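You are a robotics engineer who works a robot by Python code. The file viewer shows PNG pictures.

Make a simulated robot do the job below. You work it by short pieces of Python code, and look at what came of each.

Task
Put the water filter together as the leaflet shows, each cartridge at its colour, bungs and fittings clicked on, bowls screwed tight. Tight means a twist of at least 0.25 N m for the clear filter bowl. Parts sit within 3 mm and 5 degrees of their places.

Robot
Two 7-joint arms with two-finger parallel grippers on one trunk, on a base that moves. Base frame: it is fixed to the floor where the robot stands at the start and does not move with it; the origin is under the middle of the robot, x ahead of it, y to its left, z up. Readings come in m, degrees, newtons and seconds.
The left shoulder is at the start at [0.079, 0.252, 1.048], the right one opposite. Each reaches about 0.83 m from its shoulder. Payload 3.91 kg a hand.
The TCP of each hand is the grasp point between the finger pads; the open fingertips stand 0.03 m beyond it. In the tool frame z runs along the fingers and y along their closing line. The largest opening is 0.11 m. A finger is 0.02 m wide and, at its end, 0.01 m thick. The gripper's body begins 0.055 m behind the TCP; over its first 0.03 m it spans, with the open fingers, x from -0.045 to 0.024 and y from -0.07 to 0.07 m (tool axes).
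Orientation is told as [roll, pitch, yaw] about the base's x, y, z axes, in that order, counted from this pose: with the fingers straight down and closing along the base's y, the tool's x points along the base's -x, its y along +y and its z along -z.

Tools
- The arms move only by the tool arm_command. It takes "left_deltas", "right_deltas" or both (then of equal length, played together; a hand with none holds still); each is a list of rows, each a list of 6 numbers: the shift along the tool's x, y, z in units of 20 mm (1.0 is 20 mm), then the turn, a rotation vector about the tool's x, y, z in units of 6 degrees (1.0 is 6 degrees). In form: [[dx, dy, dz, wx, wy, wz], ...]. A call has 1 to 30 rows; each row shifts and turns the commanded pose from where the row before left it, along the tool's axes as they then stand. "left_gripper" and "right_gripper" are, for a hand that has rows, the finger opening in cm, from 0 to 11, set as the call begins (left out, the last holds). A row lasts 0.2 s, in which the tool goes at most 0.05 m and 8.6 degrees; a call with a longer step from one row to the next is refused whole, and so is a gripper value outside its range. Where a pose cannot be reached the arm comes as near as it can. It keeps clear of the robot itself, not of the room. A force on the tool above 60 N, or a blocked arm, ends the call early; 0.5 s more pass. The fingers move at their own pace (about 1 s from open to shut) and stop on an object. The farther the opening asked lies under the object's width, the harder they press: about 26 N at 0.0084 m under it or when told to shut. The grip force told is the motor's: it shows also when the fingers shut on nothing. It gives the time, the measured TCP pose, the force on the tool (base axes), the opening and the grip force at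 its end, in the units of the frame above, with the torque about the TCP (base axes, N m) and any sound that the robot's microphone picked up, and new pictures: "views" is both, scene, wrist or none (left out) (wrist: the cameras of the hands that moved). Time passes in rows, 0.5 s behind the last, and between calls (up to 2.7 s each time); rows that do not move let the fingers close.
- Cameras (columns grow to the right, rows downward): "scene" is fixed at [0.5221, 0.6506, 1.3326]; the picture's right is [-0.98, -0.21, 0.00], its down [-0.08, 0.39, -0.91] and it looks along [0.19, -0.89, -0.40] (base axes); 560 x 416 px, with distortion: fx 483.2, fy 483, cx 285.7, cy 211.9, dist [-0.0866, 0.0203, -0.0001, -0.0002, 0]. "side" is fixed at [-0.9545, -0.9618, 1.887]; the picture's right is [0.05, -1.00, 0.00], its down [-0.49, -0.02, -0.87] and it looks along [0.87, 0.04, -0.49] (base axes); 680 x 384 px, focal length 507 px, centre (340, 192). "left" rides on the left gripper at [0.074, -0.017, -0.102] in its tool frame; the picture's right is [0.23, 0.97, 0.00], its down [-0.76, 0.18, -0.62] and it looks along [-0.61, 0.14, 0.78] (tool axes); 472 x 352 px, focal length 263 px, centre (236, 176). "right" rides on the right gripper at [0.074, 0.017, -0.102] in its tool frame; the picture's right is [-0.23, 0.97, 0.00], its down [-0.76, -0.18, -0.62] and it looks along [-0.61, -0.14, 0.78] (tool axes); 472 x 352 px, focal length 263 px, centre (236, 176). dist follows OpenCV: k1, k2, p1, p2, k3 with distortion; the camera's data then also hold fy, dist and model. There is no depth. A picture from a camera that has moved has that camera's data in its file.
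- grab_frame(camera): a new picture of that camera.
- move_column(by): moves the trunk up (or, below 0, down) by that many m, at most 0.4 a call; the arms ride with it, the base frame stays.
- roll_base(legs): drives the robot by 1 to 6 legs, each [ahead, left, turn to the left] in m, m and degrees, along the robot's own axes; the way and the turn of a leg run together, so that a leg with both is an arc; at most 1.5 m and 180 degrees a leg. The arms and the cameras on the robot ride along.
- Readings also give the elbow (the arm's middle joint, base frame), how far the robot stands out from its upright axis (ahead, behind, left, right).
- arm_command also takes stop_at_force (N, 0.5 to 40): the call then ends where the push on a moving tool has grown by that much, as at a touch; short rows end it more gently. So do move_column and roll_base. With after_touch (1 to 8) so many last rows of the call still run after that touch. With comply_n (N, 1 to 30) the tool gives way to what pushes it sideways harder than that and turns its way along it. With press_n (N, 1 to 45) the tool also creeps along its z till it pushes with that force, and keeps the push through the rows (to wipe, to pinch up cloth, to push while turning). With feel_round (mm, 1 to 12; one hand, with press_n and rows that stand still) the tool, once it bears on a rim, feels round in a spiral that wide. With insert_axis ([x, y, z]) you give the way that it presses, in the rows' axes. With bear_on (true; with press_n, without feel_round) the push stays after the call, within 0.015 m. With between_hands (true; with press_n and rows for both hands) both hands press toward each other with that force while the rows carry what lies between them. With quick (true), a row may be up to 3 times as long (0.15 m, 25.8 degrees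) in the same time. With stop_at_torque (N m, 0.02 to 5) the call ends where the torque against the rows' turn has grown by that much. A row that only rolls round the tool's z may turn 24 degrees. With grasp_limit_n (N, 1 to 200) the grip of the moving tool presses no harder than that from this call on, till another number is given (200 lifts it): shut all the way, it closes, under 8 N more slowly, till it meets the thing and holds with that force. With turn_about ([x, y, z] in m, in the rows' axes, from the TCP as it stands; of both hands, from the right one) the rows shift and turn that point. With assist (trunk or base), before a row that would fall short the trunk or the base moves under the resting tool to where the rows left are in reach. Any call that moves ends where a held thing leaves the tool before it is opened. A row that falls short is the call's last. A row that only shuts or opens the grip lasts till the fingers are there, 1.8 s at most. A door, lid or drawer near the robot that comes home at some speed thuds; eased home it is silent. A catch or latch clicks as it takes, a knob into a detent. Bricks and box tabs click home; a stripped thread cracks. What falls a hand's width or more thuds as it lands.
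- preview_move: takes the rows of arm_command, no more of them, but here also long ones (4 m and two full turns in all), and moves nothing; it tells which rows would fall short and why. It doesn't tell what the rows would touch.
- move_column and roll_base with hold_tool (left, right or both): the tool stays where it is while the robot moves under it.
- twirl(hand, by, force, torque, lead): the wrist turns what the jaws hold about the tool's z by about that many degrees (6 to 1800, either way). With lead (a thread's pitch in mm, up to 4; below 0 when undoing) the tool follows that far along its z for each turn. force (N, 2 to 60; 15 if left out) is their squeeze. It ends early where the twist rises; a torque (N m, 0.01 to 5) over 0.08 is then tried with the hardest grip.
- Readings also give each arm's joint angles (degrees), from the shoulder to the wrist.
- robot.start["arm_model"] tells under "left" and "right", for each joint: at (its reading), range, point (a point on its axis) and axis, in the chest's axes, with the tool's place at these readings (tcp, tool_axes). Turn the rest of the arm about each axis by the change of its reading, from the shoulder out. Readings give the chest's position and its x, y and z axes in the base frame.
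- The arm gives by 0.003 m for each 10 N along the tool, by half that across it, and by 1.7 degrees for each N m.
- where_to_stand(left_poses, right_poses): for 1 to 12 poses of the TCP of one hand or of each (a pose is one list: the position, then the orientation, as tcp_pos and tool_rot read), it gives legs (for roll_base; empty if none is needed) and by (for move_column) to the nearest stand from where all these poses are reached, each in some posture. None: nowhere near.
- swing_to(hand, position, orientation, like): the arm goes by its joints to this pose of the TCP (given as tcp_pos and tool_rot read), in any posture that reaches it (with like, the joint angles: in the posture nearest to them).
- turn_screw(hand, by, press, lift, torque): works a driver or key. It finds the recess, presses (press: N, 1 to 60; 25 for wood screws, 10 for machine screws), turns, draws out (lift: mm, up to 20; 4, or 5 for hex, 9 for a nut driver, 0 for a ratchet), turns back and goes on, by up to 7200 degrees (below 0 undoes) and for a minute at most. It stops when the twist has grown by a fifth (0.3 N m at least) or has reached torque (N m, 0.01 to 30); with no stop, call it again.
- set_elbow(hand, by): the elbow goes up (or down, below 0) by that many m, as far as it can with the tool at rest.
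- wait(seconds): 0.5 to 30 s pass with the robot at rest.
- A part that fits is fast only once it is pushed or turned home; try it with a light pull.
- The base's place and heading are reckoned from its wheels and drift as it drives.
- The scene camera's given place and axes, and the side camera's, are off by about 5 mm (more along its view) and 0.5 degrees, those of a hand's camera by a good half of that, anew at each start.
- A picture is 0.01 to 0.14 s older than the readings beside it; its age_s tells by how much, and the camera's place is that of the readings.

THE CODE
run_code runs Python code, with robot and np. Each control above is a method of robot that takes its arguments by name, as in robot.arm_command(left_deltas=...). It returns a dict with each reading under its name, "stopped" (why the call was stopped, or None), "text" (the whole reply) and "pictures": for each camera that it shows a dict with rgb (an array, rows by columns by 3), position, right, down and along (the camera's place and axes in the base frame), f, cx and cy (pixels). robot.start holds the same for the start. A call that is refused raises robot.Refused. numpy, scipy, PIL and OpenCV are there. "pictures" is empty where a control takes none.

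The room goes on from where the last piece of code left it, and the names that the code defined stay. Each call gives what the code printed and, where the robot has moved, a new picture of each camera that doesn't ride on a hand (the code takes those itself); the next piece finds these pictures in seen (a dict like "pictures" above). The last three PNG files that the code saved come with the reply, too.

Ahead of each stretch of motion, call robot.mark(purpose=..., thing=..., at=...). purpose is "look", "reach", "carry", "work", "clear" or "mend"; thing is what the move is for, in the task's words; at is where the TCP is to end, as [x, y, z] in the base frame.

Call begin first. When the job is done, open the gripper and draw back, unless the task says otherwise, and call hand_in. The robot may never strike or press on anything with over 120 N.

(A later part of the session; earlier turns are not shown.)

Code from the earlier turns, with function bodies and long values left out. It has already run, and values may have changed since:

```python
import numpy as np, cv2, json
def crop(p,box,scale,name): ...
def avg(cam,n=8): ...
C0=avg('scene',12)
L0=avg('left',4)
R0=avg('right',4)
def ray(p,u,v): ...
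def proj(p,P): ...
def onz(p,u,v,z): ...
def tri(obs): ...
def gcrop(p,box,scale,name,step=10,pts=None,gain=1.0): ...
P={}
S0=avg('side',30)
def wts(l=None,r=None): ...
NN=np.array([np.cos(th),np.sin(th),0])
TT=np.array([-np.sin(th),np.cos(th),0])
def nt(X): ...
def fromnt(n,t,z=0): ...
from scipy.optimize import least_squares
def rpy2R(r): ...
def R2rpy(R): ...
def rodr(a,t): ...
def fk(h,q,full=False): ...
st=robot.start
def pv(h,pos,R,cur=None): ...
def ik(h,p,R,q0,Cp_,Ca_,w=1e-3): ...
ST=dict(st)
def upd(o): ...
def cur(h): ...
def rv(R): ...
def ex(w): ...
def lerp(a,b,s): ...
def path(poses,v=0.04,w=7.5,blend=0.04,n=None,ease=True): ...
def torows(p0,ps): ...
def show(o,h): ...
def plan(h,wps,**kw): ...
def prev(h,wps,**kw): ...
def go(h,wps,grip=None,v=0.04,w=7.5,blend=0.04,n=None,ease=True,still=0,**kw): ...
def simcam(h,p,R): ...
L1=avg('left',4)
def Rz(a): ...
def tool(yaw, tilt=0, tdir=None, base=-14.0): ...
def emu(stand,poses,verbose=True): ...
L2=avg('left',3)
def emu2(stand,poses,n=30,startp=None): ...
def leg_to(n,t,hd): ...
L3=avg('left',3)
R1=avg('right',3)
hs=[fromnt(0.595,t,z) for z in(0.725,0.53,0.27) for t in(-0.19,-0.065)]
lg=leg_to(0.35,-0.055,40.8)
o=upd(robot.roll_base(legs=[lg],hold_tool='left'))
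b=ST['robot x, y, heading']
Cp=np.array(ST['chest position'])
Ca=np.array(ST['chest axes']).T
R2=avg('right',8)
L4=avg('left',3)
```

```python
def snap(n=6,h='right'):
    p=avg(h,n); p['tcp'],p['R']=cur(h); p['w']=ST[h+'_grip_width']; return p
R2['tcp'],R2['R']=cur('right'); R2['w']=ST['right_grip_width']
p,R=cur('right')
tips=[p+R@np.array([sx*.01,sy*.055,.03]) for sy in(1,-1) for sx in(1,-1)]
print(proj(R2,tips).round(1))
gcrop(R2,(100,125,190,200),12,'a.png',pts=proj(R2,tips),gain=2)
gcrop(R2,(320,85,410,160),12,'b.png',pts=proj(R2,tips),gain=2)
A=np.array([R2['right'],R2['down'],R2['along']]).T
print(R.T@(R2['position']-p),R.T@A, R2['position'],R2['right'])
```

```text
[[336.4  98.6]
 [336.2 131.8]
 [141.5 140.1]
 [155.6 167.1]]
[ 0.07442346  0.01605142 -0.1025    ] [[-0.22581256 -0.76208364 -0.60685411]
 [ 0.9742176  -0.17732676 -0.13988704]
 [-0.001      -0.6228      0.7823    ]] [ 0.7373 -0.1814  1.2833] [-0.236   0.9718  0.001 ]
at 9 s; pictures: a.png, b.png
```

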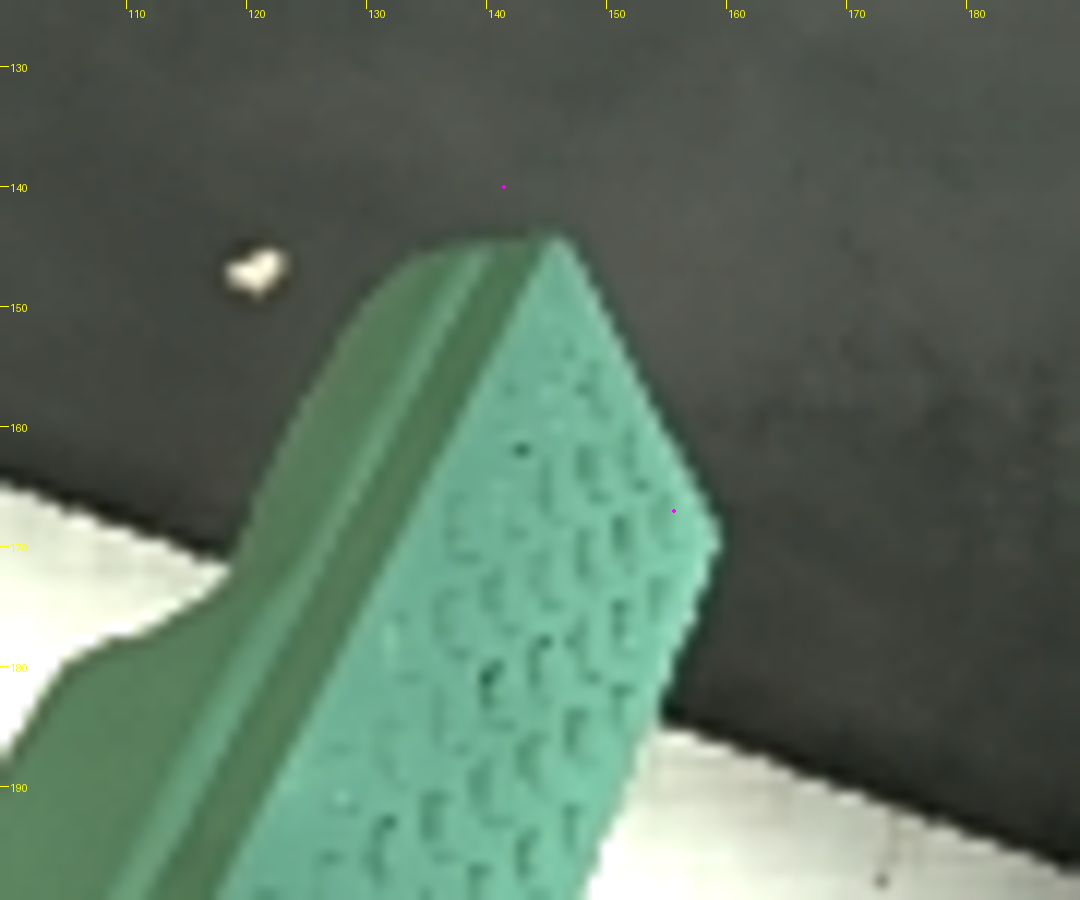

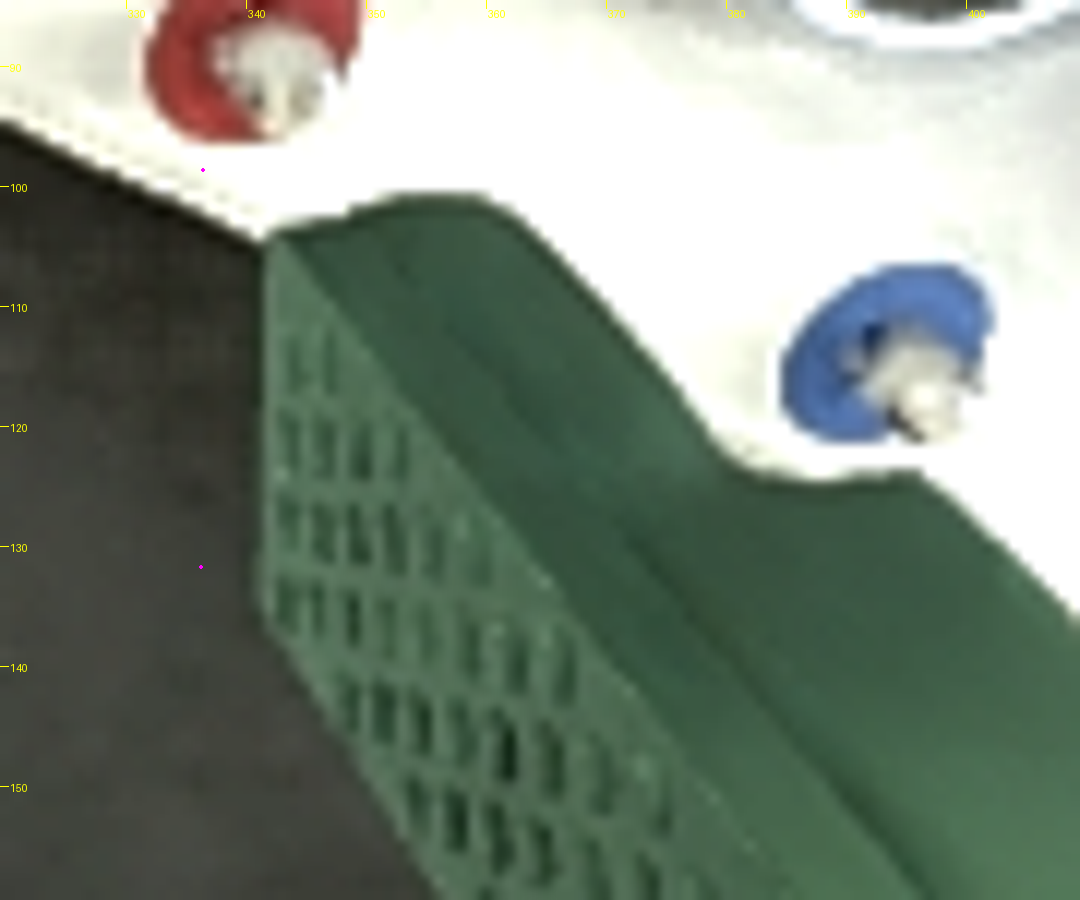

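```python
for i in range(3):
    r=robot.grab_frame(camera='right'); print([k for k in r.keys()],{k:v for k,v in r['pictures']['right'].items() if k!='rgb'})
r=robot.preview_move(right_deltas=[[0,0,0,0,0,0]]); print(r.keys())
print(ST['right_tcp_pos'],ST['right_tool_rot'],ST['right_joint angles'])
pp,RR=fk('right',ST['right_joint angles']); print(Cp+Ca@pp,R2rpy(Ca@RR))
print({k:v for k,v in R1.items() if k!='rgb'})
Rr=rpy2R([0.0, 0.0, 26.7]); print(Rr.T@(R1['position']-np.array([0.7668, -0.1491, 1.1827])))
Rr=rpy2R([-0.1, 20.1, -49.9]); print(Rr.T@(L1['position']-np.array([0.38, 0.278, 0.9196])))
Rr=rpy2R([-0.2, 20.1, -49.9]); print(Rr.T@(L2['position']-np.array([0.3795, 0.2778, 0.9193])))
Rr=rpy2R([-0.1, 20.0, -23.2]); print(Rr.T@(L3['position']-np.array([0.4942, 0.2996, 0.9183])))
Rr=rpy2R([-0.2, 20.0, -23.0]); print(Rr.T@(L4['position']-np.array([0.492, 0.2999, 0.9191])))
print(R0['position'],st['pictures']['right']['position'],L0['position'],st['pictures']['left']['position'])
```

```text
['stopped', 'text', 'taken', 'pictures'] {'position': array([ 0.7373, -0.1814,  1.2833]), 'right': array([-0.236 ,  0.9718,  0.001 ]), 'down': array([0.7605, 0.184 , 0.6228]), 'along': array([ 0.605 ,  0.1477, -0.7823]), 'f': 263.4, 'cx': 236.0, 'cy': 176.0, 'age_s': 0.11}
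['stopped', 'text', 'taken', 'pictures'] {'position': array([ 0.7373, -0.1814,  1.2833]), 'right': array([-0.236 ,  0.9718,  0.001 ]), 'down': array([0.7605, 0.184 , 0.6228]), 'along': array([ 0.605 ,  0.1477, -0.7823]), 'f': 263.4, 'cx': 236.0, 'cy': 176.0, 'age_s': 0.11}
['stopped', 'text', 'taken', 'pictures'] {'position': array([ 0.7373, -0.1814,  1.2833]), 'right': array([-0.236 ,  0.9718,  0.001 ]), 'down': array([0.7605, 0.184 , 0.6228]), 'along': array([ 0.605 ,  0.1477, -0.7823]), 'f': 263.4, 'cx': 236.0, 'cy': 176.0, 'age_s': 0.11}
dict_keys(['stopped', 'text', 'every row is in reach', 'pictures'])
[0.811, -0.1623, 1.1808] [0.0, 0.0, 26.7] [150.4, 50.7, -99.2, 109.9, 118.4, -100.4, 59.9]
[ 0.81128403 -0.16335047  1.18296574] [-3.43752333e-02  1.11042531e-02  2.68376227e+01]
{'position': array([ 0.692 , -0.1678,  1.2847]), 'right': array([-2.341e-01,  9.722e-01,  7.000e-04]), 'down': array([0.7603, 0.1826, 0.6233]), 'along': array([ 0.6058,  0.1464, -0.782 ]), 'f': 263.4, 'cx': 236.0, 'cy': 176.0, 'age_s': 0.121}
[ 0.07522645  0.01690302 -0.102     ]
[ 0.07222169 -0.0172673  -0.10142982]
[ 0.0721612  -0.01736789 -0.10142193]
[ 0.07370923 -0.01731681 -0.10339733]
[ 0.07209101 -0.01695943 -0.10236153]
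[ 0.3461 -0.2276  1.284 ] [ 0.3461 -0.2276  1.284 ] [0.405  0.068  1.2992] [0.405  0.068  1.2992]
at 9 s; pictures: scene, side
```

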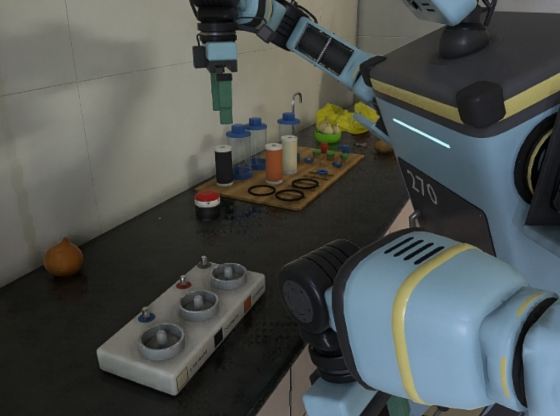

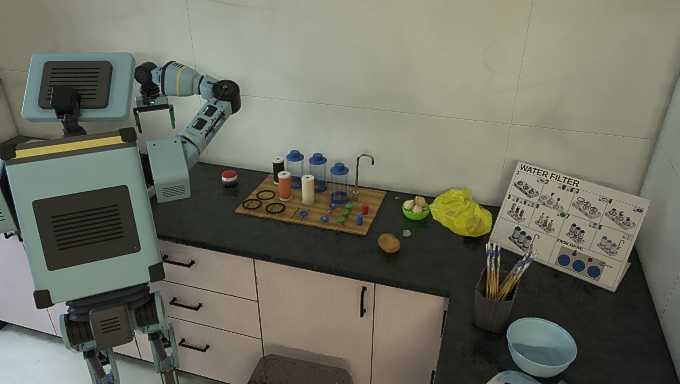

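```python
OBS={ # n,t,r,ztop
 'black':(1.089,-0.346,.025,.956),'orange':(0.968,-0.424,.025,.956),'cream':(0.966,-0.524,.025,.956),
 'bowlA':(1.086,-0.427,.041,1.0),'bowlB':(1.086,-0.527,.041,1.0),'bowlC':(1.025,-0.638,.041,1.0),
 'tap':(1.039,-0.704,.012,1.055),'tap2':(1.039,-0.737,.012,1.055),'tap3':(1.04,-0.769,.008,1.045),
 'bungA':(0.849,-0.699,.015,.868),'bungB':(0.899,-0.699,.015,.868),'bungC':(0.949,-0.70,.015,.868),
 'red':(0.949,-0.766,.012,.877),'elbow':(0.869,-0.764,.012,.88),'jar':(1.012,-0.15,.035,.893),'potato':(0.76,-0.905,.045,.89),'garlic':(1.0,-0.93,.06,.92),
 's1':(0.747,0.344,.033,.91),'s2':(0.754,0.246,.033,.91),'s3':(0.759,0.149,.033,.91)}
def boxpts(x,y,z,s=0.008):
    g=[np.linspace(a,b,max(2,int(np.ceil((b-a)/s))+1)) for a,b in(x,y,z)]
    return np.array(np.meshgrid(*g)).reshape(3,-1).T
def handpts(w):
    d={'finger':np.vstack([boxpts((-.01,.01),sorted((s*w/2,s*(w/2+.01))),(0.0,.03),.004) for s in(1,-1)]+[boxpts((-.011,.011),sorted((s*w/2,s*(w/2+.018))),(-.055,0.0),.005) for s in(1,-1)]),
       'body':np.vstack([boxpts((-.045,.024),(-.07,.07),(-.085,-.055)),boxpts((-.05,.03),(-.075,.075),(-.12,-.085))]),
       'cam':boxpts((.055,.1),(-.005,.04),(-.135,-.088)),
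       'wrist':boxpts((-.05,.05),(-.05,.05),(-.24,-.12),.015)}
    return d
def clear(poses,w,skip=(),held=None):
    hp=handpts(w); res={}
    if held is not None: hp['held']=held
    for p,R in poses:
        for k,pts in hp.items():
            W=p+pts@R.T; n_=W@NN; t_=W@TT; z_=W[:,2]
            for name,(n,t,r,zt) in OBS.items():
                if name in skip: continue
                dr=np.hypot(n_-n,t_-t)-r; dz=z_-zt
                d=np.where((dr<0)&(dz<0),np.maximum(dr,dz),np.hypot(np.maximum(dr,0),np.maximum(dz,0))).min()
                res[(k,name)]=min(res.get((k,name),9),d)
            res[(k,'wall')]=min(res.get((k,'wall'),9),(1.15-n_).min())
            res[(k,'board')]=min(res.get((k,'board'),9),(z_-0.843).min())
    return [(k,round(float(v),4)) for k,v in sorted(res.items(),key=lambda kv:kv[1])[:5]]
def chk(wps,w,skip=(),held=None,start=None,pv=True,**kw):
    ps=path([start or cur('right')]+list(wps),v=0.012,w=4,blend=kw.get('blend',.04),ease=False)
    print('clear',clear(ps,w,skip,held))
    if pv and start is None: prev('right',wps,**kw)
Rr=tool(-55,22); G=fromnt(0.949,-0.766,0.866); Tg=G-Rr[:,2]*0.018
pre=Tg-Rr[:,2]*0.075
wps=[(fromnt(0.93,-0.25,1.13),tool(-10,8)),(fromnt(0.885,-0.58,1.07),tool(-45,18)),(pre,Rr)]
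print(nt(pre))
chk(wps,0.05,blend=0.15)
chk([(Tg,Rr)],0.05,skip=('red',),start=(pre,Rr))
print(proj(simcam('right',pre,Rr),[P[k] for k in('red','elbow','bungA','bungB','bungC','washC','taptip')]).round(0))
```

```text
[ 0.929 -0.737  0.952]
clear [(('body', 'bowlC'), 0.0239), (('body', 'tap'), 0.0283), (('body', 'tap2'), 0.0343), (('finger', 'bowlC'), 0.0347), (('finger', 'elbow'), 0.0457)]
23 rows: right hand would fall short: row 7, 8, 9, 10, 11 (row 7: joint 1, 6 at its end (1 is at the shoulder); short by 0.017 m and 2.0 degrees; another posture of the arm reaches the last pose; with assist the robot looks for a place from which the rows are in reach)
clear [(('finger', 'board'), 0.0081), (('body', 'tap2'), 0.0124), (('body', 'bowlC'), 0.0197), (('body', 'tap'), 0.0223), (('finger', 'elbow'), 0.0237)]
[[ 238.  102.]
 [ 120.   74.]
 [  79.  -85.]
 [ 196.  -32.]
 [ 282.    4.]
 [ 354. -159.]
 [ 390.  296.]]
at 9 s; pictures: scene, side
```

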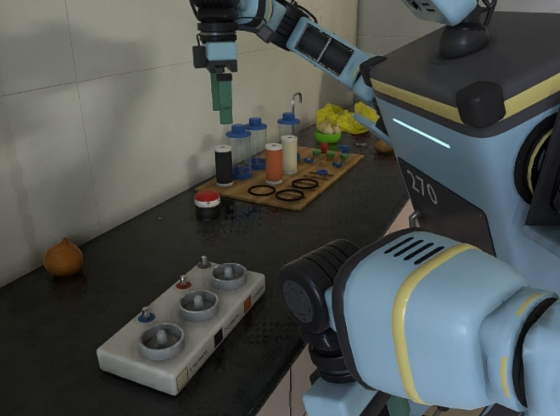

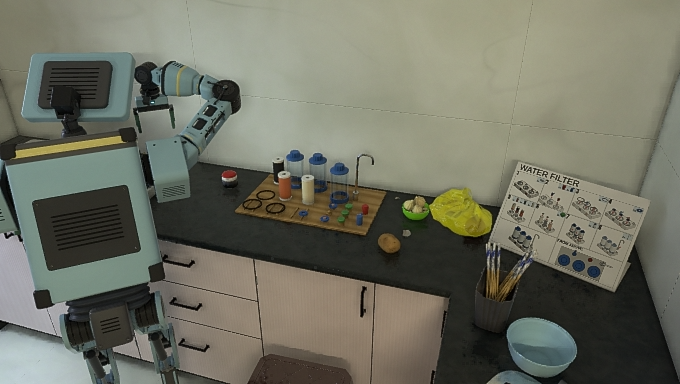

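```python
def shoulder(): return np.array(ST['chest position'])+np.array(ST['chest axes']).T@np.array([.02,-.252,0])
def wdist(p,R): return np.linalg.norm(p-R[:,2]*0.19-shoulder())
for yaw in(-75,-60,-45,-30,-15,0):
  for tilt in(20,28,36):
    Rr=tool(yaw,tilt); Tg=G-Rr[:,2]*0.018
    print(yaw,tilt,round(wdist(Tg,Rr),3),clear([(Tg,Rr),(Tg+[0,0,.03],Rr),(Tg-Rr[:,2]*.04,Rr),(Tg-Rr[:,2]*.08,Rr)],0.045,skip=('red',))[:4])
```

```text
-75 20 0.627 [(('body', 'bowlC'), -0.0011), (('body', 'tap2'), 0.0074), (('finger', 'board'), 0.0083), (('body', 'tap3'), 0.011)]
-75 28 0.605 [(('body', 'bowlC'), -0.0092), (('body', 'tap2'), 0.0074), (('finger', 'board'), 0.0077), (('wrist', 'bowlC'), 0.0155)]
-75 36 0.587 [(('body', 'bowlC'), -0.0095), (('finger', 'board'), 0.0074), (('body', 'tap2'), 0.0125), (('wrist', 'bowlC'), 0.0155)]
-60 20 0.623 [(('body', 'tap2'), 0.0072), (('finger', 'board'), 0.0083), (('body', 'bowlC'), 0.0138), (('body', 'tap'), 0.0219)]
-60 28 0.599 [(('finger', 'board'), 0.0077), (('body', 'bowlC'), 0.0138), (('body', 'tap2'), 0.0147), (('body', 'tap'), 0.022)]
-60 36 0.579 [(('finger', 'board'), 0.0074), (('body', 'bowlC'), 0.0138), (('finger', 'elbow'), 0.0199), (('finger', 'bungC'), 0.022)]
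-45 20 0.624 [(('finger', 'board'), 0.0083), (('body', 'tap2'), 0.0174), (('finger', 'bungC'), 0.0193), (('body', 'tap'), 0.0215)]
-45 28 0.6 [(('finger', 'board'), 0.0077), (('finger', 'bungC'), 0.0166), (('finger', 'elbow'), 0.0259), (('body', 'tap'), 0.0281)]
-45 36 0.58 [(('finger', 'board'), 0.0074), (('finger', 'bungC'), 0.0143), (('finger', 'elbow'), 0.0212), (('body', 'bowlC'), 0.0283)]
-30 20 0.63 [(('finger', 'board'), 0.0083), (('finger', 'bungC'), 0.014), (('body', 'tap'), 0.0292), (('body', 'bowlC'), 0.0329)]
-30 28 0.609 [(('finger', 'board'), 0.0077), (('finger', 'bungC'), 0.0114), (('body', 'bowlC'), 0.0331), (('finger', 'elbow'), 0.034)]
-30 36 0.591 [(('finger', 'board'), 0.0074), (('finger', 'bungC'), 0.0089), (('cam', 'bungA'), 0.0263), (('finger', 'elbow'), 0.0281)]
-15 20 0.641 [(('finger', 'board'), 0.0083), (('finger', 'bungC'), 0.0139), (('body', 'bowlC'), 0.033), (('finger', 'bungB'), 0.0371)]
-15 28 0.624 [(('finger', 'board'), 0.0077), (('finger', 'bungC'), 0.012), (('finger', 'bungB'), 0.0341), (('body', 'bowlC'), 0.0402)]
-15 36 0.611 [(('finger', 'board'), 0.0074), (('finger', 'bungC'), 0.0104), (('cam', 'bungA'), 0.0288), (('finger', 'bungB'), 0.0301)]
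0 20 0.655 [(('finger', 'board'), 0.0083), (('finger', 'bungC'), 0.0184), (('finger', 'bungB'), 0.0299), (('body', 'bowlC'), 0.0415)]
0 28 0.645 [(('finger', 'board'), 0.0077), (('finger', 'bungC'), 0.0179), (('finger', 'bungB'), 0.0278), (('body', 'elbow'), 0.0412)]
0 36 0.637 [(('finger', 'board'), 0.0074), (('finger', 'bungC'), 0.0174), (('finger', 'bungB'), 0.0254), (('body', 'elbow'), 0.0315)]
at 9 s; pictures: none, as the robot has not moved
```

```python
Rr=tool(-38,25); Tg=G-Rr[:,2]*0.018; pre=Tg-Rr[:,2]*0.09
for via in ([(fromnt(0.95,-0.2,1.06),tool(0,10)),(fromnt(0.88,-0.52,1.03),tool(-25,20))],[(fromnt(0.97,-0.18,1.06),tool(0,10)),(fromnt(0.90,-0.50,1.04),tool(-25,15))]):
    wps=via+[(pre,Rr)]
    chk(wps,0.05,blend=0.15,v=0.045)
```

```text
clear [(('finger', 'cream'), 0.0391), (('finger', 'bowlC'), 0.0455), (('body', 'bowlC'), 0.0464), (('finger', 'elbow'), 0.0542), (('finger', 'orange'), 0.0546)]
20 rows: every row is in reach
clear [(('finger', 'cream'), 0.0352), (('finger', 'bowlC'), 0.0391), (('body', 'bowlC'), 0.0452), (('finger', 'orange'), 0.0533), (('finger', 'elbow'), 0.0542)]
21 rows: every row is in reach
at 9 s; pictures: scene, side
```

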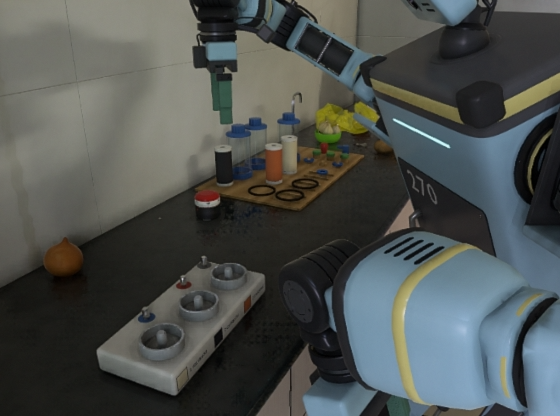

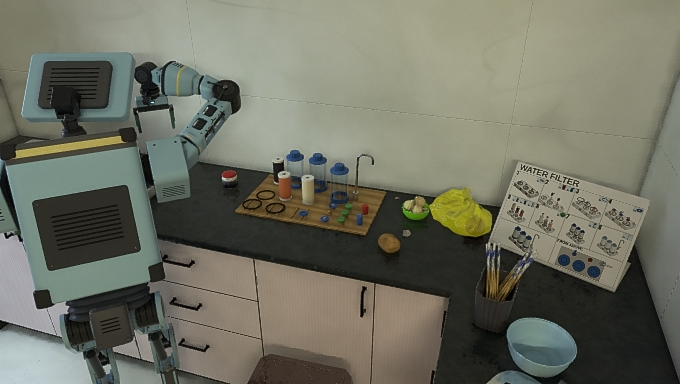

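```python
for n,(u,v,z) in dict(sp3=(349.5,33.5,.908),sp2=(407.5,66,.908),sp1=(458,95,.908),grey=(297.5,70,.882),red=(340.5,88,.882),blue=(393.5,114,.882)).items():
    print(n,onz(R2,u,v,z).round(4))
robot.mark(purpose='reach',thing='red cap fitting',at=[float(x) for x in Tg])
wps=[(fromnt(0.95,-0.2,1.06),tool(0,10)),(fromnt(0.87,-0.58,1.02),tool(-30,20))]
chk(wps,0.05,blend=0.15,v=0.045)
o=go('right',wps,grip=4.6,blend=0.15,v=0.045)
V={}; V['a1']=snap(); gcrop(V['a1'],(0,0,472,270),3,'a.png',step=20,pts=proj(V['a1'],[P[k] for k in P]))
```

```text
sp3 [ 0.7681 -0.0248  0.908 ]
sp2 [0.7855 0.0721 0.908 ]
sp1 [0.8037 0.1697 0.908 ]
grey [ 0.8321 -0.0646  0.882 ]
red [0.8416 0.0098 0.882 ]
blue [0.8605 0.1149 0.882 ]
clear [(('finger', 'cream'), 0.0523), (('finger', 'orange'), 0.054), (('finger', 'bowlC'), 0.1026), (('finger', 'bowlA'), 0.1178), (('body', 'cream'), 0.1272)]
17 rows: every row is in reach
right t 13.1 pos [0.7058, -0.7747, 1.0202] rot [0.0, -19.9, -43.8] F [0.2, 0.4, -0.8] T [0.01, -0.02, -0.01] w 0.0458 gf 0.0 q [127.9, 143.0, -83.1, 106.4, 72.8, -90.6, 30.5] stopped: None
  >> right joints allow a turn about the tool's z of: [150.0, -200.0]
  err mm [ 2.  -1.5  0.2] deg [0.07 0.07 0.2 ] rows 17
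at 13 s; pictures: scene, side, a.png
```

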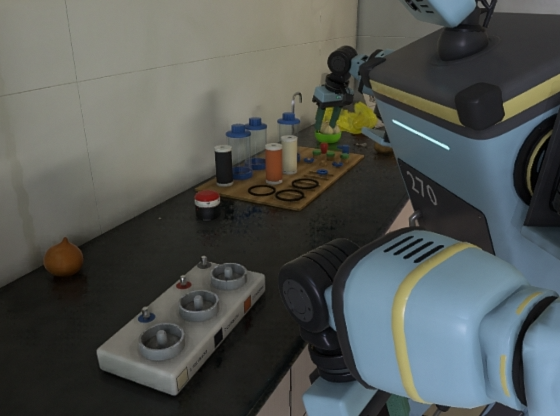

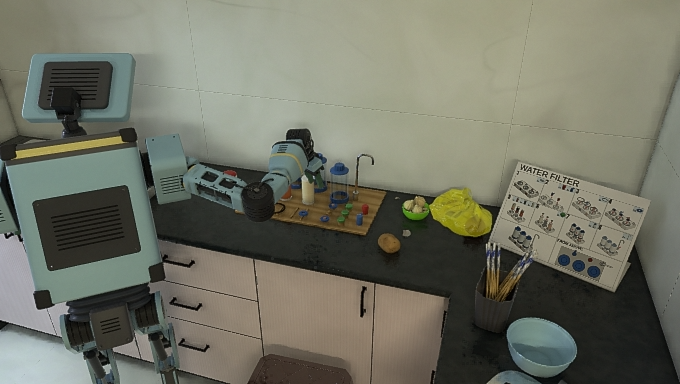

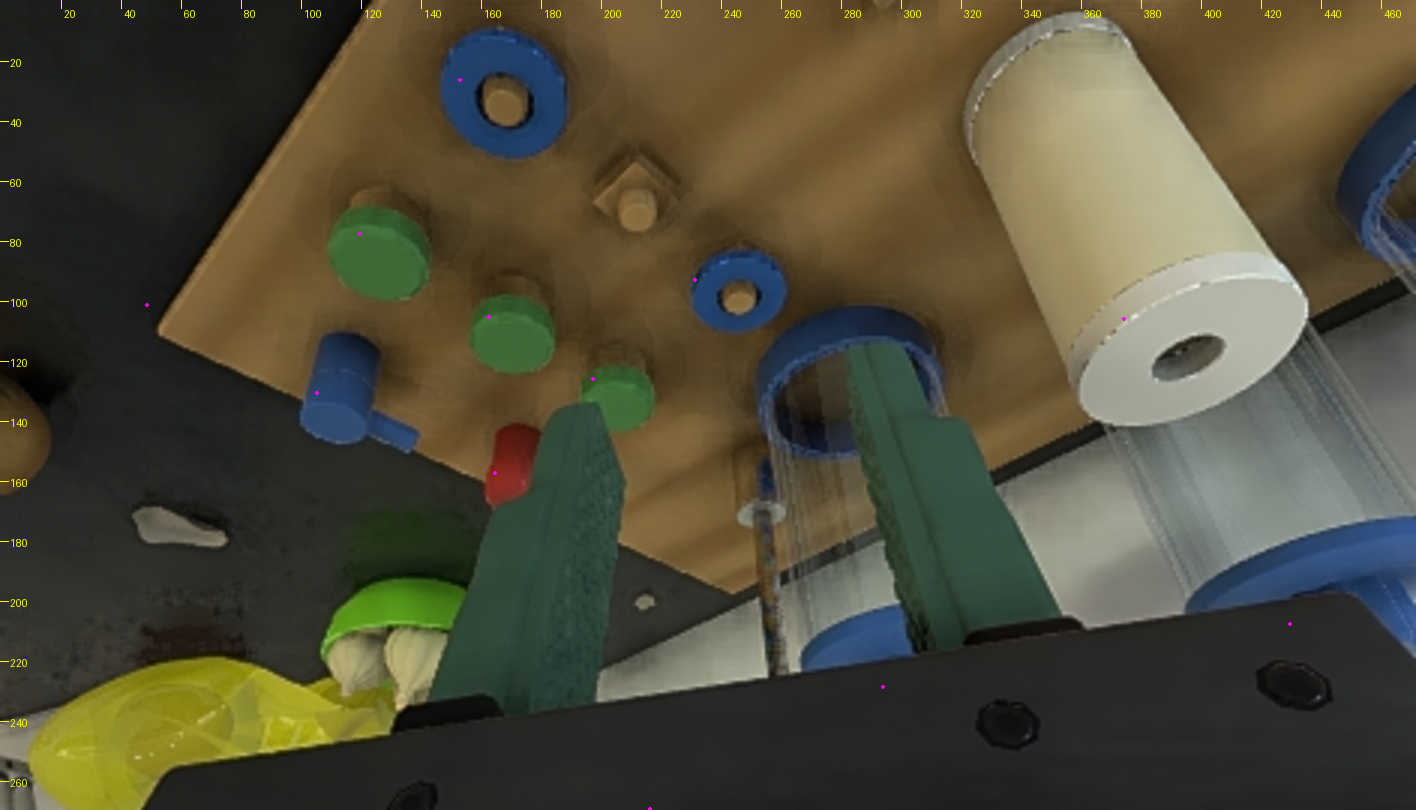

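```python
gcrop(V['a1'],(85,0,275,185),6.5,'a.png')
gcrop(V['a1'],(170,60,450,200),5,'b.png')
gcrop(R1,(250,0,472,155),6,'c.png')
```

```text
at 13 s; pictures: a.png, b.png, c.png
```

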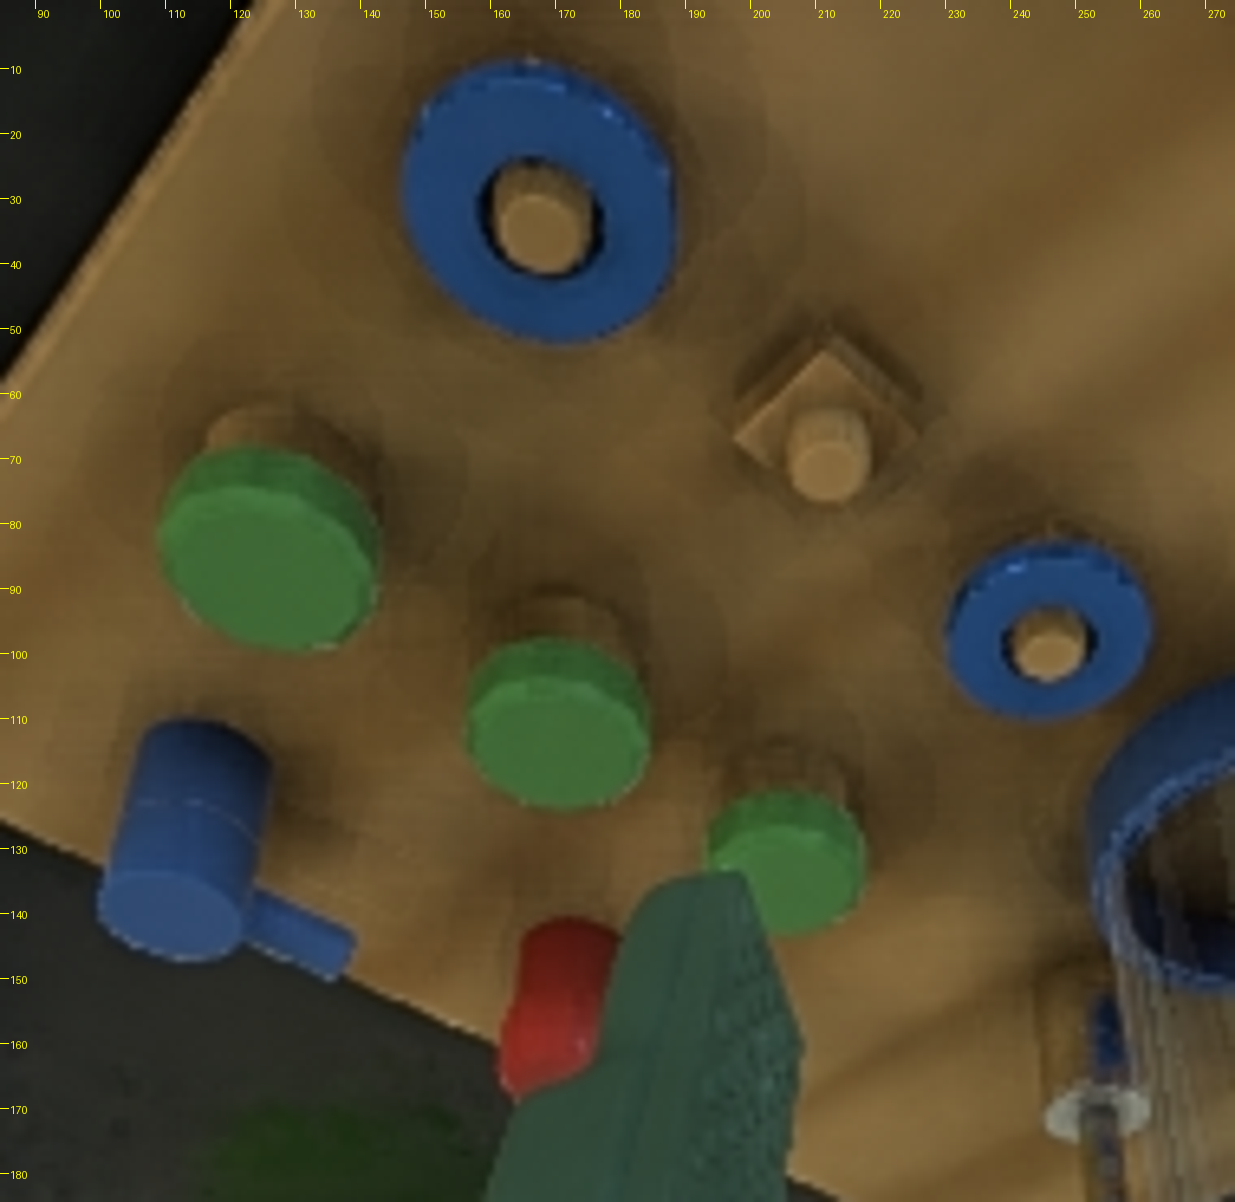

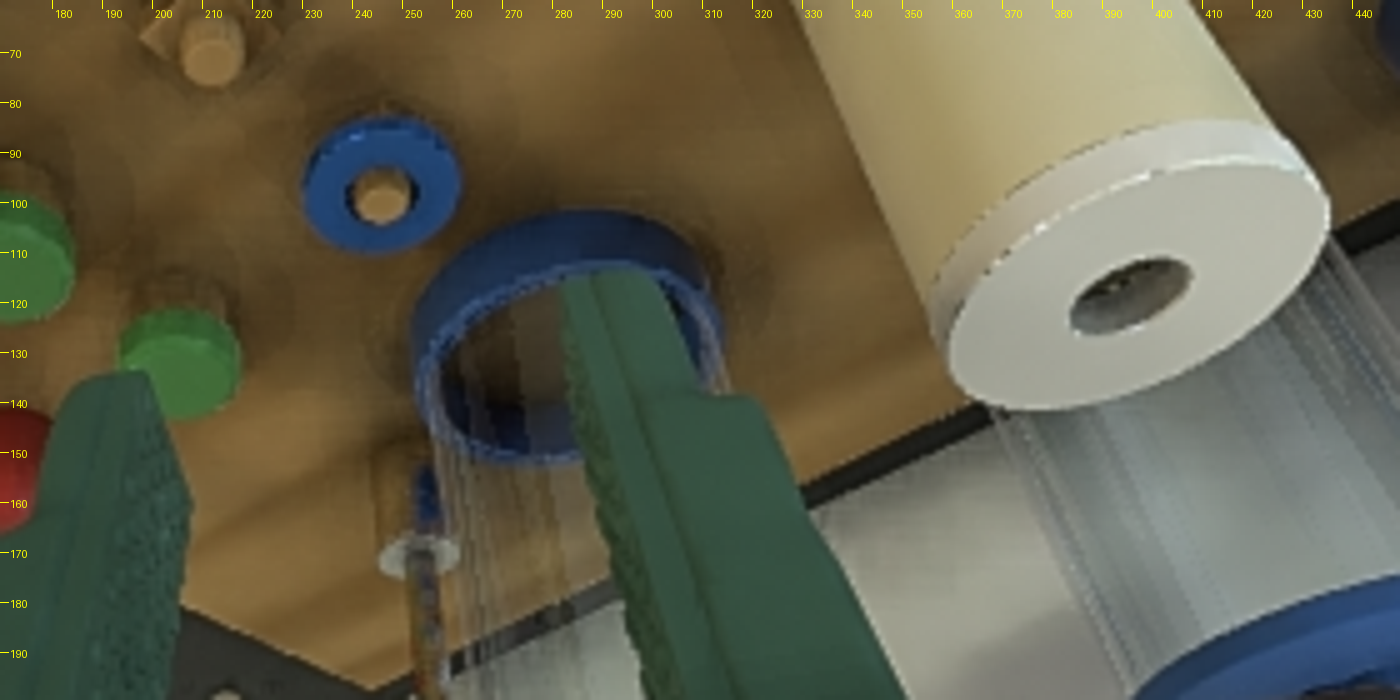

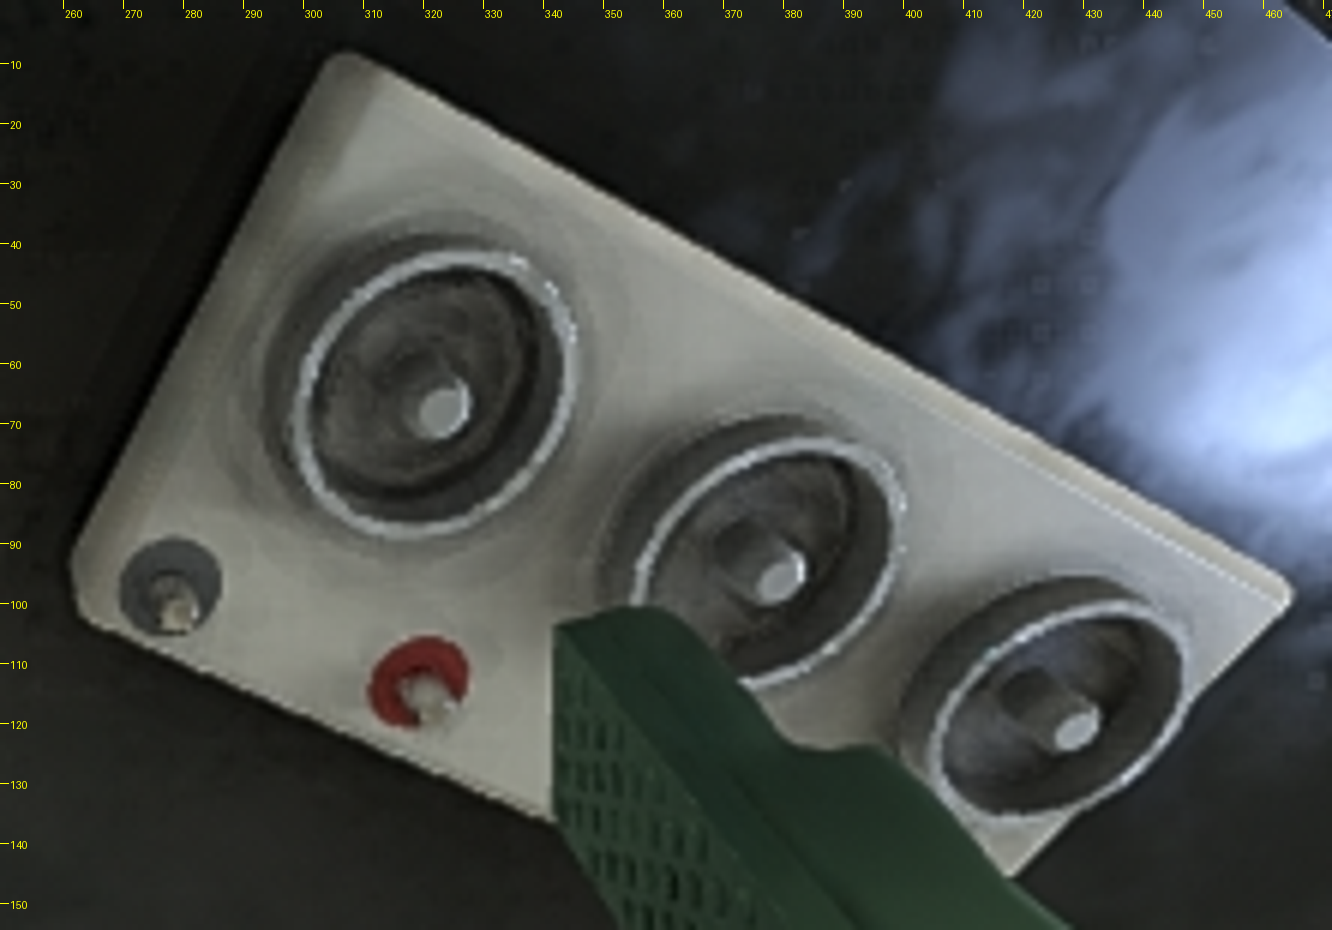

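```python
V.update(C0=C0,S0=S0,L0=L0,R0=R0,R1=R1,R2=R2)
PT=[] # view,name,u,v,sigma
def addp(view,sig,**kw):
    for k,(u,v) in kw.items(): PT.append((view,k,u,v,sig))
addp('C0',.6,sp1=(161,331),sp2=(198,295.8),sp3=(227.8,267.6),redspot=(183.3,284.5),greyspot=(203.5,264.5),bluespot=(146,317),lblack=(218,337),lorange=(247,303.5),lcream=(182,378.5),
  black=(222.3,146.5),orange=(273.3,144.5),cream=(289,136.8),bowlA=(237.8,125),bowlB=(254.6,118),bowlC=(288.3,113),ringA=(261.3,189.8),ringB=(289.3,194.5),ringC=(304.8,183.2),
  washA=(321.8,170.7),washB=(337,163),washC=(308.3,159),bungA=(344,154.1),bungB=(330,152.1),bungC=(316.3,150.6),red=(323.7,143),elbow=(345.3,145.3),taptip=(300.5,102),taptop=(297,92.3),b_fl=(299.5,209),b_fr=(363.5,155),b_bl=(194,188.3),jar=(206.5,195))
addp('S0',.6,sp1=(87.5,183),sp2=(109,186),sp3=(130.3,189),redspot=(131,184.5),greyspot=(147.3,186),bluespot=(109,181.8),lblack=(97.3,200.3),lorange=(119,203.5),lcream=(76,197.7),
  black=(277.5,158.4),orange=(283.7,173.4),cream=(307,177),bowlA=(294.5,151.3),bowlB=(317.3,154.2),bowlC=(339,164),ringA=(265.3,194.4),ringB=(252,203.7),ringC=(275,207.6),
  washA=(302.8,212.3),washB=(324.2,218),washC=(332.7,205),bungA=(340.7,218),bungB=(344.7,211.3),bungC=(348.3,205.2),red=(364.8,205.2),elbow=(359,215),taptip=(372.3,164),taptop=(364,154.3),b_fl=(234.5,210.5),b_fr=(365.5,232.5),b_bl=(269,173.5),jar=(229,173.5),tapfl=(355.3,192),b_br=(386.5,192))
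addp('L0',.6,sp1=(230.5,215),sp2=(186,201.3),sp3=(137.5,185.5),redspot=(155.5,205.8),greyspot=(120.3,196.5),lblack=(209.5,174.3),lorange=(163,157.8),lcream=(252,189.3))
addp('R0',.8,ringB=(153,220),washA=(56.3,217.8),washB=(12.8,213),washC=(32.3,240.7),b_fl=(172,200.5),tapfl=(16,267.5))
addp('R1',.5,sp3=(323.2,68),sp2=(379.6,96),sp1=(428.7,121),greyspot=(277.8,97.2),redspot=(319.2,113.2),jar=(71.5,121.5))
addp('R2',.5,sp3=(349.5,34),sp2=(407.6,66.7),sp1=(458.3,95),greyspot=(297.6,70),redspot=(340.6,88),bluespot=(393.4,114))
addp('a1',.6,washB=(167.6,32.7),washC=(245.8,98.3),bungA=(125.8,87.3),bungB=(170.3,114),bungC=(205.5,135.2),elbow=(111,140.5),cream=(395.8,118.7),tapfl=(253.5,170.6),b_fr=(52,110.5),b_br=(244,197.5))
FT=[] # tool-frame point,u,v
for sy,sx,u,v in[(1,1,341.8,104),(1,-1,341.2,136),(-1,1,145.9,143.9),(-1,-1,159.4,169.5)]: FT.append((np.array([sx*.01,sy*.055,.03]),u,v))
for sy,sx,u,v in[(1,1,281.8,116.3),(-1,1,198.7,134),(-1,-1,208,160.7)]: FT.append((np.array([sx*.01,sy*.0229,.03]),u,v))
# nominal mount
def mount_from(c,p,R): return R.T@(c['position']-p),R.T@np.array([c['right'],c['down'],c['along']]).T
def orth(A): u,_,vt=np.linalg.svd(A); return u@vt
MS=[mount_from(st['pictures']['right'],np.array(st['right_tcp_pos']),rpy2R(st['right_tool_rot']))]+[mount_from(V[k],V[k]['tcp'],V[k]['R']) for k in('R2','a1')]
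print([m[0].round(4) for m in MS])
M_t=np.array([0.074,0.0169,-0.1022]); M_R=orth(np.mean([m[1] for m in MS],0)); print(M_R)
def camA(p): return orth(np.array([p['right'],p['down'],p['along']]).T)
def mk(p,pos,A):
    q=dict(p); q['position']=pos; q['right'],q['down'],q['along']=A.T; return q
def applyd(p,d):
    A=camA(p); return mk(p,np.array(p['position'])+A@d[:3],A@ex(d[3:6]))
def planar(p,g):
    Rg=ex(np.array([0,0,g[2]])); c=np.array([.33,-.13,0]); return mk(p,Rg@(np.array(p['position'])-c)+c+np.array([g[0],g[1],0]),Rg@camA(p))
TOOLCAM=mk(dict(f=263.4,cx=236.,cy=176.),M_t,M_R)
CAL={}; LM={}
def cam(name,cal=None):
    cal=cal or CAL; p=V[name]
    if name=='C0' or name.startswith('C_'): return planar(applyd(p,cal['C']),cal['g'])
    if name=='S0' or name.startswith('S_'): return planar(applyd(p,cal['S']),cal['g'])
    if name=='L0': return planar(applyd(p,cal['L']),cal['g'])
    q=applyd(p,cal['R']+cal.get('v'+name,np.zeros(6)))
    if name=='R0': return planar(q,cal['g'])
    if name=='R1': return planar(q,cal['g1'])
    return q
CI=[] # view,landmark,radius-name,pts,sigma
RAD={}
def circ_res(c,X,r,pts):
    x=(pts[:,0]-c['cx'])/c['f']; y=(pts[:,1]-c['cy'])/c.get('fy',c['f'])
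    if c.get('dist') is not None:
        K=np.array([[c['f'],0,c['cx']],[0,c['fy'],c['cy']],[0,0,1.]]); un=cv2.undistortPoints(pts[:,None,:].astype(float),K,np.array(c['dist'],float))[:,0]; x,y=un[:,0],un[:,1]
    D=np.array(c['along'])[None]+x[:,None]*np.array(c['right'])[None]+y[:,None]*np.array(c['down'])[None]
    W=c['position']+D*((X[2]-c['position'][2])/D[:,2])[:,None]
    e=W-X; e[:,2]=0; e/=np.linalg.norm(e,axis=1)[:,None]
    Q=proj(c,X+e*r); Tn=proj(c,X+e*r+1e-4*np.c_[-e[:,1],e[:,0],0*e[:,0]])-Q; Tn/=np.linalg.norm(Tn,axis=1)[:,None]
    return (pts-Q)[:,0]*Tn[:,1]-(pts-Q)[:,1]*Tn[:,0]
ZP={}  # landmark: (z,sigma)
VS=[.0005,.0012]
def BA(verbose=True):
    hv=sorted({v for v in [p[0] for p in PT]+[c[0] for c in CI] if v not in('C0','S0','L0') and not v.startswith(('C_','S_'))})
    pri={'C':[.005]*2+[.008]+[.009]*3,'S':[.005]*2+[.008]+[.009]*3,'L':[.003]*3+[.005]*3,'R':[.003]*3+[.005]*3,'g':[.02,.02,.03],'g1':[.003,.003,.005]}
    for v in hv: pri['v'+v]=[VS[0]]*3+[VS[1]]*3
    names=sorted({p[1] for p in PT}|{c[1] for c in CI}); rn=sorted({c[2] for c in CI})
    for n in names:
        if n not in LM: LM[n]=tri([(V[v],u,vv) for v,k,u,vv,s in PT if k==n])[0]
    x0=np.concatenate([CAL.get(k,np.zeros(len(s))) for k,s in pri.items()]+[LM[n] for n in names]+[[RAD[r] for r in rn]])
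    byv={}
    for v,k,u,vv,s in PT: byv.setdefault(v,[]).append((k,u,vv,s))
    def unpack(x):
        cal={};i=0
        for k,s in pri.items(): cal[k]=x[i:i+len(s)]; i+=len(s)
        lm={n:x[i+3*j:i+3*j+3] for j,n in enumerate(names)}; i+=3*len(names)
        return cal,lm,dict(zip(rn,x[i:]))
    def f(x,rep=False):
        cal,lm,rad=unpack(x); r=[cal[k]/np.array(s) for k,s in pri.items()]
        cs={v:cam(v,cal) for v in set(byv)|{c[0] for c in CI}}
        for v,l in byv.items():
            e=proj(cs[v],[lm[k] for k,*_ in l])-np.array([(u,vv) for _,u,vv,_ in l]); r.append((e/np.array([s for *_,s in l])[:,None]).ravel())
            if rep: print(v,'rms',np.sqrt((e**2).mean()).round(2),[(l[i][0],e[i].round(1)) for i in np.where(np.abs(e).max(1)>1.3)[0]])
        for v,k,rr,pts,s in CI:
            e=circ_res(cs[v],lm[k],rad[rr],pts); r.append(e/s)
            if rep and np.sqrt((e**2).mean())>.45: print('circ',v,k,rr,np.sqrt((e**2).mean()).round(2))
        e=proj(applyd(TOOLCAM,cal['R']),[a for a,_,_ in FT])-np.array([(u,v) for _,u,v in FT]); r.append(e.ravel()/.7)
        if rep: print('tips',e.round(1).tolist())
        r.append(np.array([(lm[k][2]-z)/s for k,(z,s) in ZP.items() if k in lm]))
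        return np.concatenate(r)
    o=least_squares(f,x0,x_scale=0.003,loss='soft_l1',f_scale=2.0,max_nfev=25)
    cal,lm,rad=unpack(o.x); CAL.update(cal); LM.update(lm); RAD.update(rad)
    if verbose:
        f(o.x,True)
        for k in pri: print(k,(cal[k]*1000).round(1))
    cov=np.linalg.pinv(o.jac.T@o.jac); sd=unpack(np.sqrt(np.diag(cov)))
    return sd
import time; t0=time.time(); sd=BA(); print(time.time()-t0)
def nt4(X): return np.array([X@NN,X@TT,X[2]]).round(4)
for k,v in LM.items(): print(k,v.round(4),nt4(v),(sd[1][k]*1000).round(1))
```

```text
[array([ 0.0733,  0.0168, -0.1024]), array([ 0.0744,  0.0161, -0.1025]), array([ 0.0731,  0.0158, -0.1024])]
[[-2.26960494e-01 -7.61385730e-01 -6.07273172e-01]
 [ 9.73903955e-01 -1.77343324e-01 -1.41634853e-01]
 [ 1.42913232e-04 -6.23571260e-01  7.81766502e-01]]
C0 rms 0.12 []
S0 rms 0.21 []
L0 rms 0.14 []
R0 rms 0.4 []
R1 rms 0.14 []
R2 rms 0.13 []
a1 rms 0.11 []
tips [[0.1, -0.4], [-0.1, 0.5], [-0.1, -0.3], [0.2, 0.9], [-1.5, -0.1], [0.1, -1.2], [1.0, 0.5]]
C [-0.9  1.4 -4.9  9.8  8.7  2.3]
S [-1.3 -0.7  2.2  2.   0.5 -1. ]
L [ 0.2 -2.   0.9  3.8  1.2 -2.1]
R [-3.4 -2.5 -0.1  0.   1.5 -5.8]
g [ 1.4 -0.4 21.1]
g1 [-0.5 -0.8  1.8]
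vR0 [-0.   0.   0.   0.1  0.1  0. ]
vR1 [-0.  -0.  -0.   0.  -0.2 -0.3]
vR2 [-0.   0.1 -0.1 -0.2  0.2  0.1]
va1 [-0.  -0.1  0.   0.2 -0.2  0. ]
3.913438558578491
b_bl [ 1.0429 -0.5313  0.8564] [ 1.1404 -0.2632  0.8564] [2.9 2.8 2.8]
b_br [ 0.9212 -1.0511  0.8549] [ 1.1481 -0.797   0.8549] [3.6 3.6 3. ]
b_fl [ 0.7236 -0.4567  0.8537] [ 0.8126 -0.2681  0.8537] [1.8 1.9 2.3]
b_fr [ 0.6005 -0.9711  0.8578] [ 0.8176 -0.797   0.8578] [1.1 2.6 2.2]
black [ 0.9729 -0.5888  0.9667] [ 1.0864 -0.336   0.9667] [2.6 2.7 2.4]
bluespot [0.8552 0.1039 0.8894] [0.8047 0.3077 0.8894] [1.8 2.2 2.6]
bowlA [ 0.9507 -0.6662  1.0119] [ 1.0836 -0.4164  1.0119] [2.6 2.7 2.3]
bowlB [ 0.9278 -0.7631  1.0131] [ 1.0848 -0.516   1.0131] [2.7 2.8 2.3]
bowlC [ 0.8423 -0.8578  1.0137] [ 1.0248 -0.6285  1.0137] [2.6 2.8 2.3]
bungA [ 0.6581 -0.8773  0.8821] [ 0.8508 -0.6921  0.8821] [1.  2.1 2.3]
bungB [ 0.7063 -0.8888  0.8821] [ 0.9003 -0.6916  0.8821] [1.3 2.3 2.4]
bungC [ 0.7547 -0.9008  0.8816] [ 0.9502 -0.6914  0.8816] [1.7 2.4 2.4]
cream [ 0.8127 -0.7355  0.9674] [ 0.9665 -0.5171  0.9674] [2.1 0.9 1.6]
elbow [ 0.6623 -0.9452  0.8947] [ 0.8713 -0.7569  0.8947] [1.1 2.6 2.1]
greyspot [ 0.8284 -0.0717  0.8902] [0.8211 0.1308 0.8902] [1.5 1.3 2.6]
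jar [ 0.9424 -0.3807  0.9011] [ 1.0065 -0.1414  0.9011] [2.1 2.  2.5]
lblack [0.7391 0.0998 0.869 ] [0.693  0.2756 0.869 ] [1.8 2.1 2.9]
lcream [0.756  0.1965 0.8687] [0.686  0.3735 0.8687] [1.9 2.5 3. ]
lorange [0.7221 0.0031 0.8689] [0.6999 0.1777 0.8689] [1.7 1.9 2.8]
orange [ 0.8371 -0.6382  0.9674] [ 0.9666 -0.4168  0.9674] [2.2 2.6 2.2]
red [ 0.7395 -0.9645  0.8923] [ 0.9508 -0.7569  0.8923] [2.5 3.  2.6]
redspot [0.8374 0.0014 0.8897] [0.8122 0.204  0.8897] [1.6 1.6 2.6]
ringA [ 0.8512 -0.5537  0.8595] [ 0.9599 -0.3313  0.8595] [2.1 2.5 2.5]
ringB [ 0.7637 -0.5172  0.8659] [ 0.8661 -0.3171  0.8659] [1.9 2.1 2.3]
ringC [ 0.7398 -0.615   0.8663] [ 0.8666 -0.4178  0.8663] [2.  2.5 2.4]
sp1 [0.7997 0.1596 0.9132] [0.7374 0.3483 0.9132] [1.6 2.4 2.4]
sp2 [0.783  0.0636 0.9137] [0.7443 0.2511 0.9137] [1.5 1.8 2.4]
sp3 [ 0.7665 -0.032   0.9132] [0.7514 0.1544 0.9132] [1.3 1.4 2.4]
tapfl [ 0.841  -0.9229  0.8925] [ 1.0393 -0.692   0.8925] [2.9 2.9 2.7]
taptip [ 0.8277 -0.9875  1.0262] [ 1.0421 -0.758   1.0262] [2.8 3.1 2.4]
taptop [ 0.8335 -0.9545  1.0642] [ 1.0397 -0.7245  1.0642] [2.8 3.  2.4]
washA [ 0.7086 -0.7289  0.8694] [ 0.8639 -0.5358  0.8694] [1.8 2.3 2.3]
washB [ 0.6733 -0.8154  0.8701] [ 0.8505 -0.6283  0.8701] [0.9 1.5 2.3]
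washC [ 0.7704 -0.8391  0.8699] [ 0.9505 -0.6278  0.8699] [1.7 1.8 2.4]
at 13 s; pictures: none, as the robot has not moved
```

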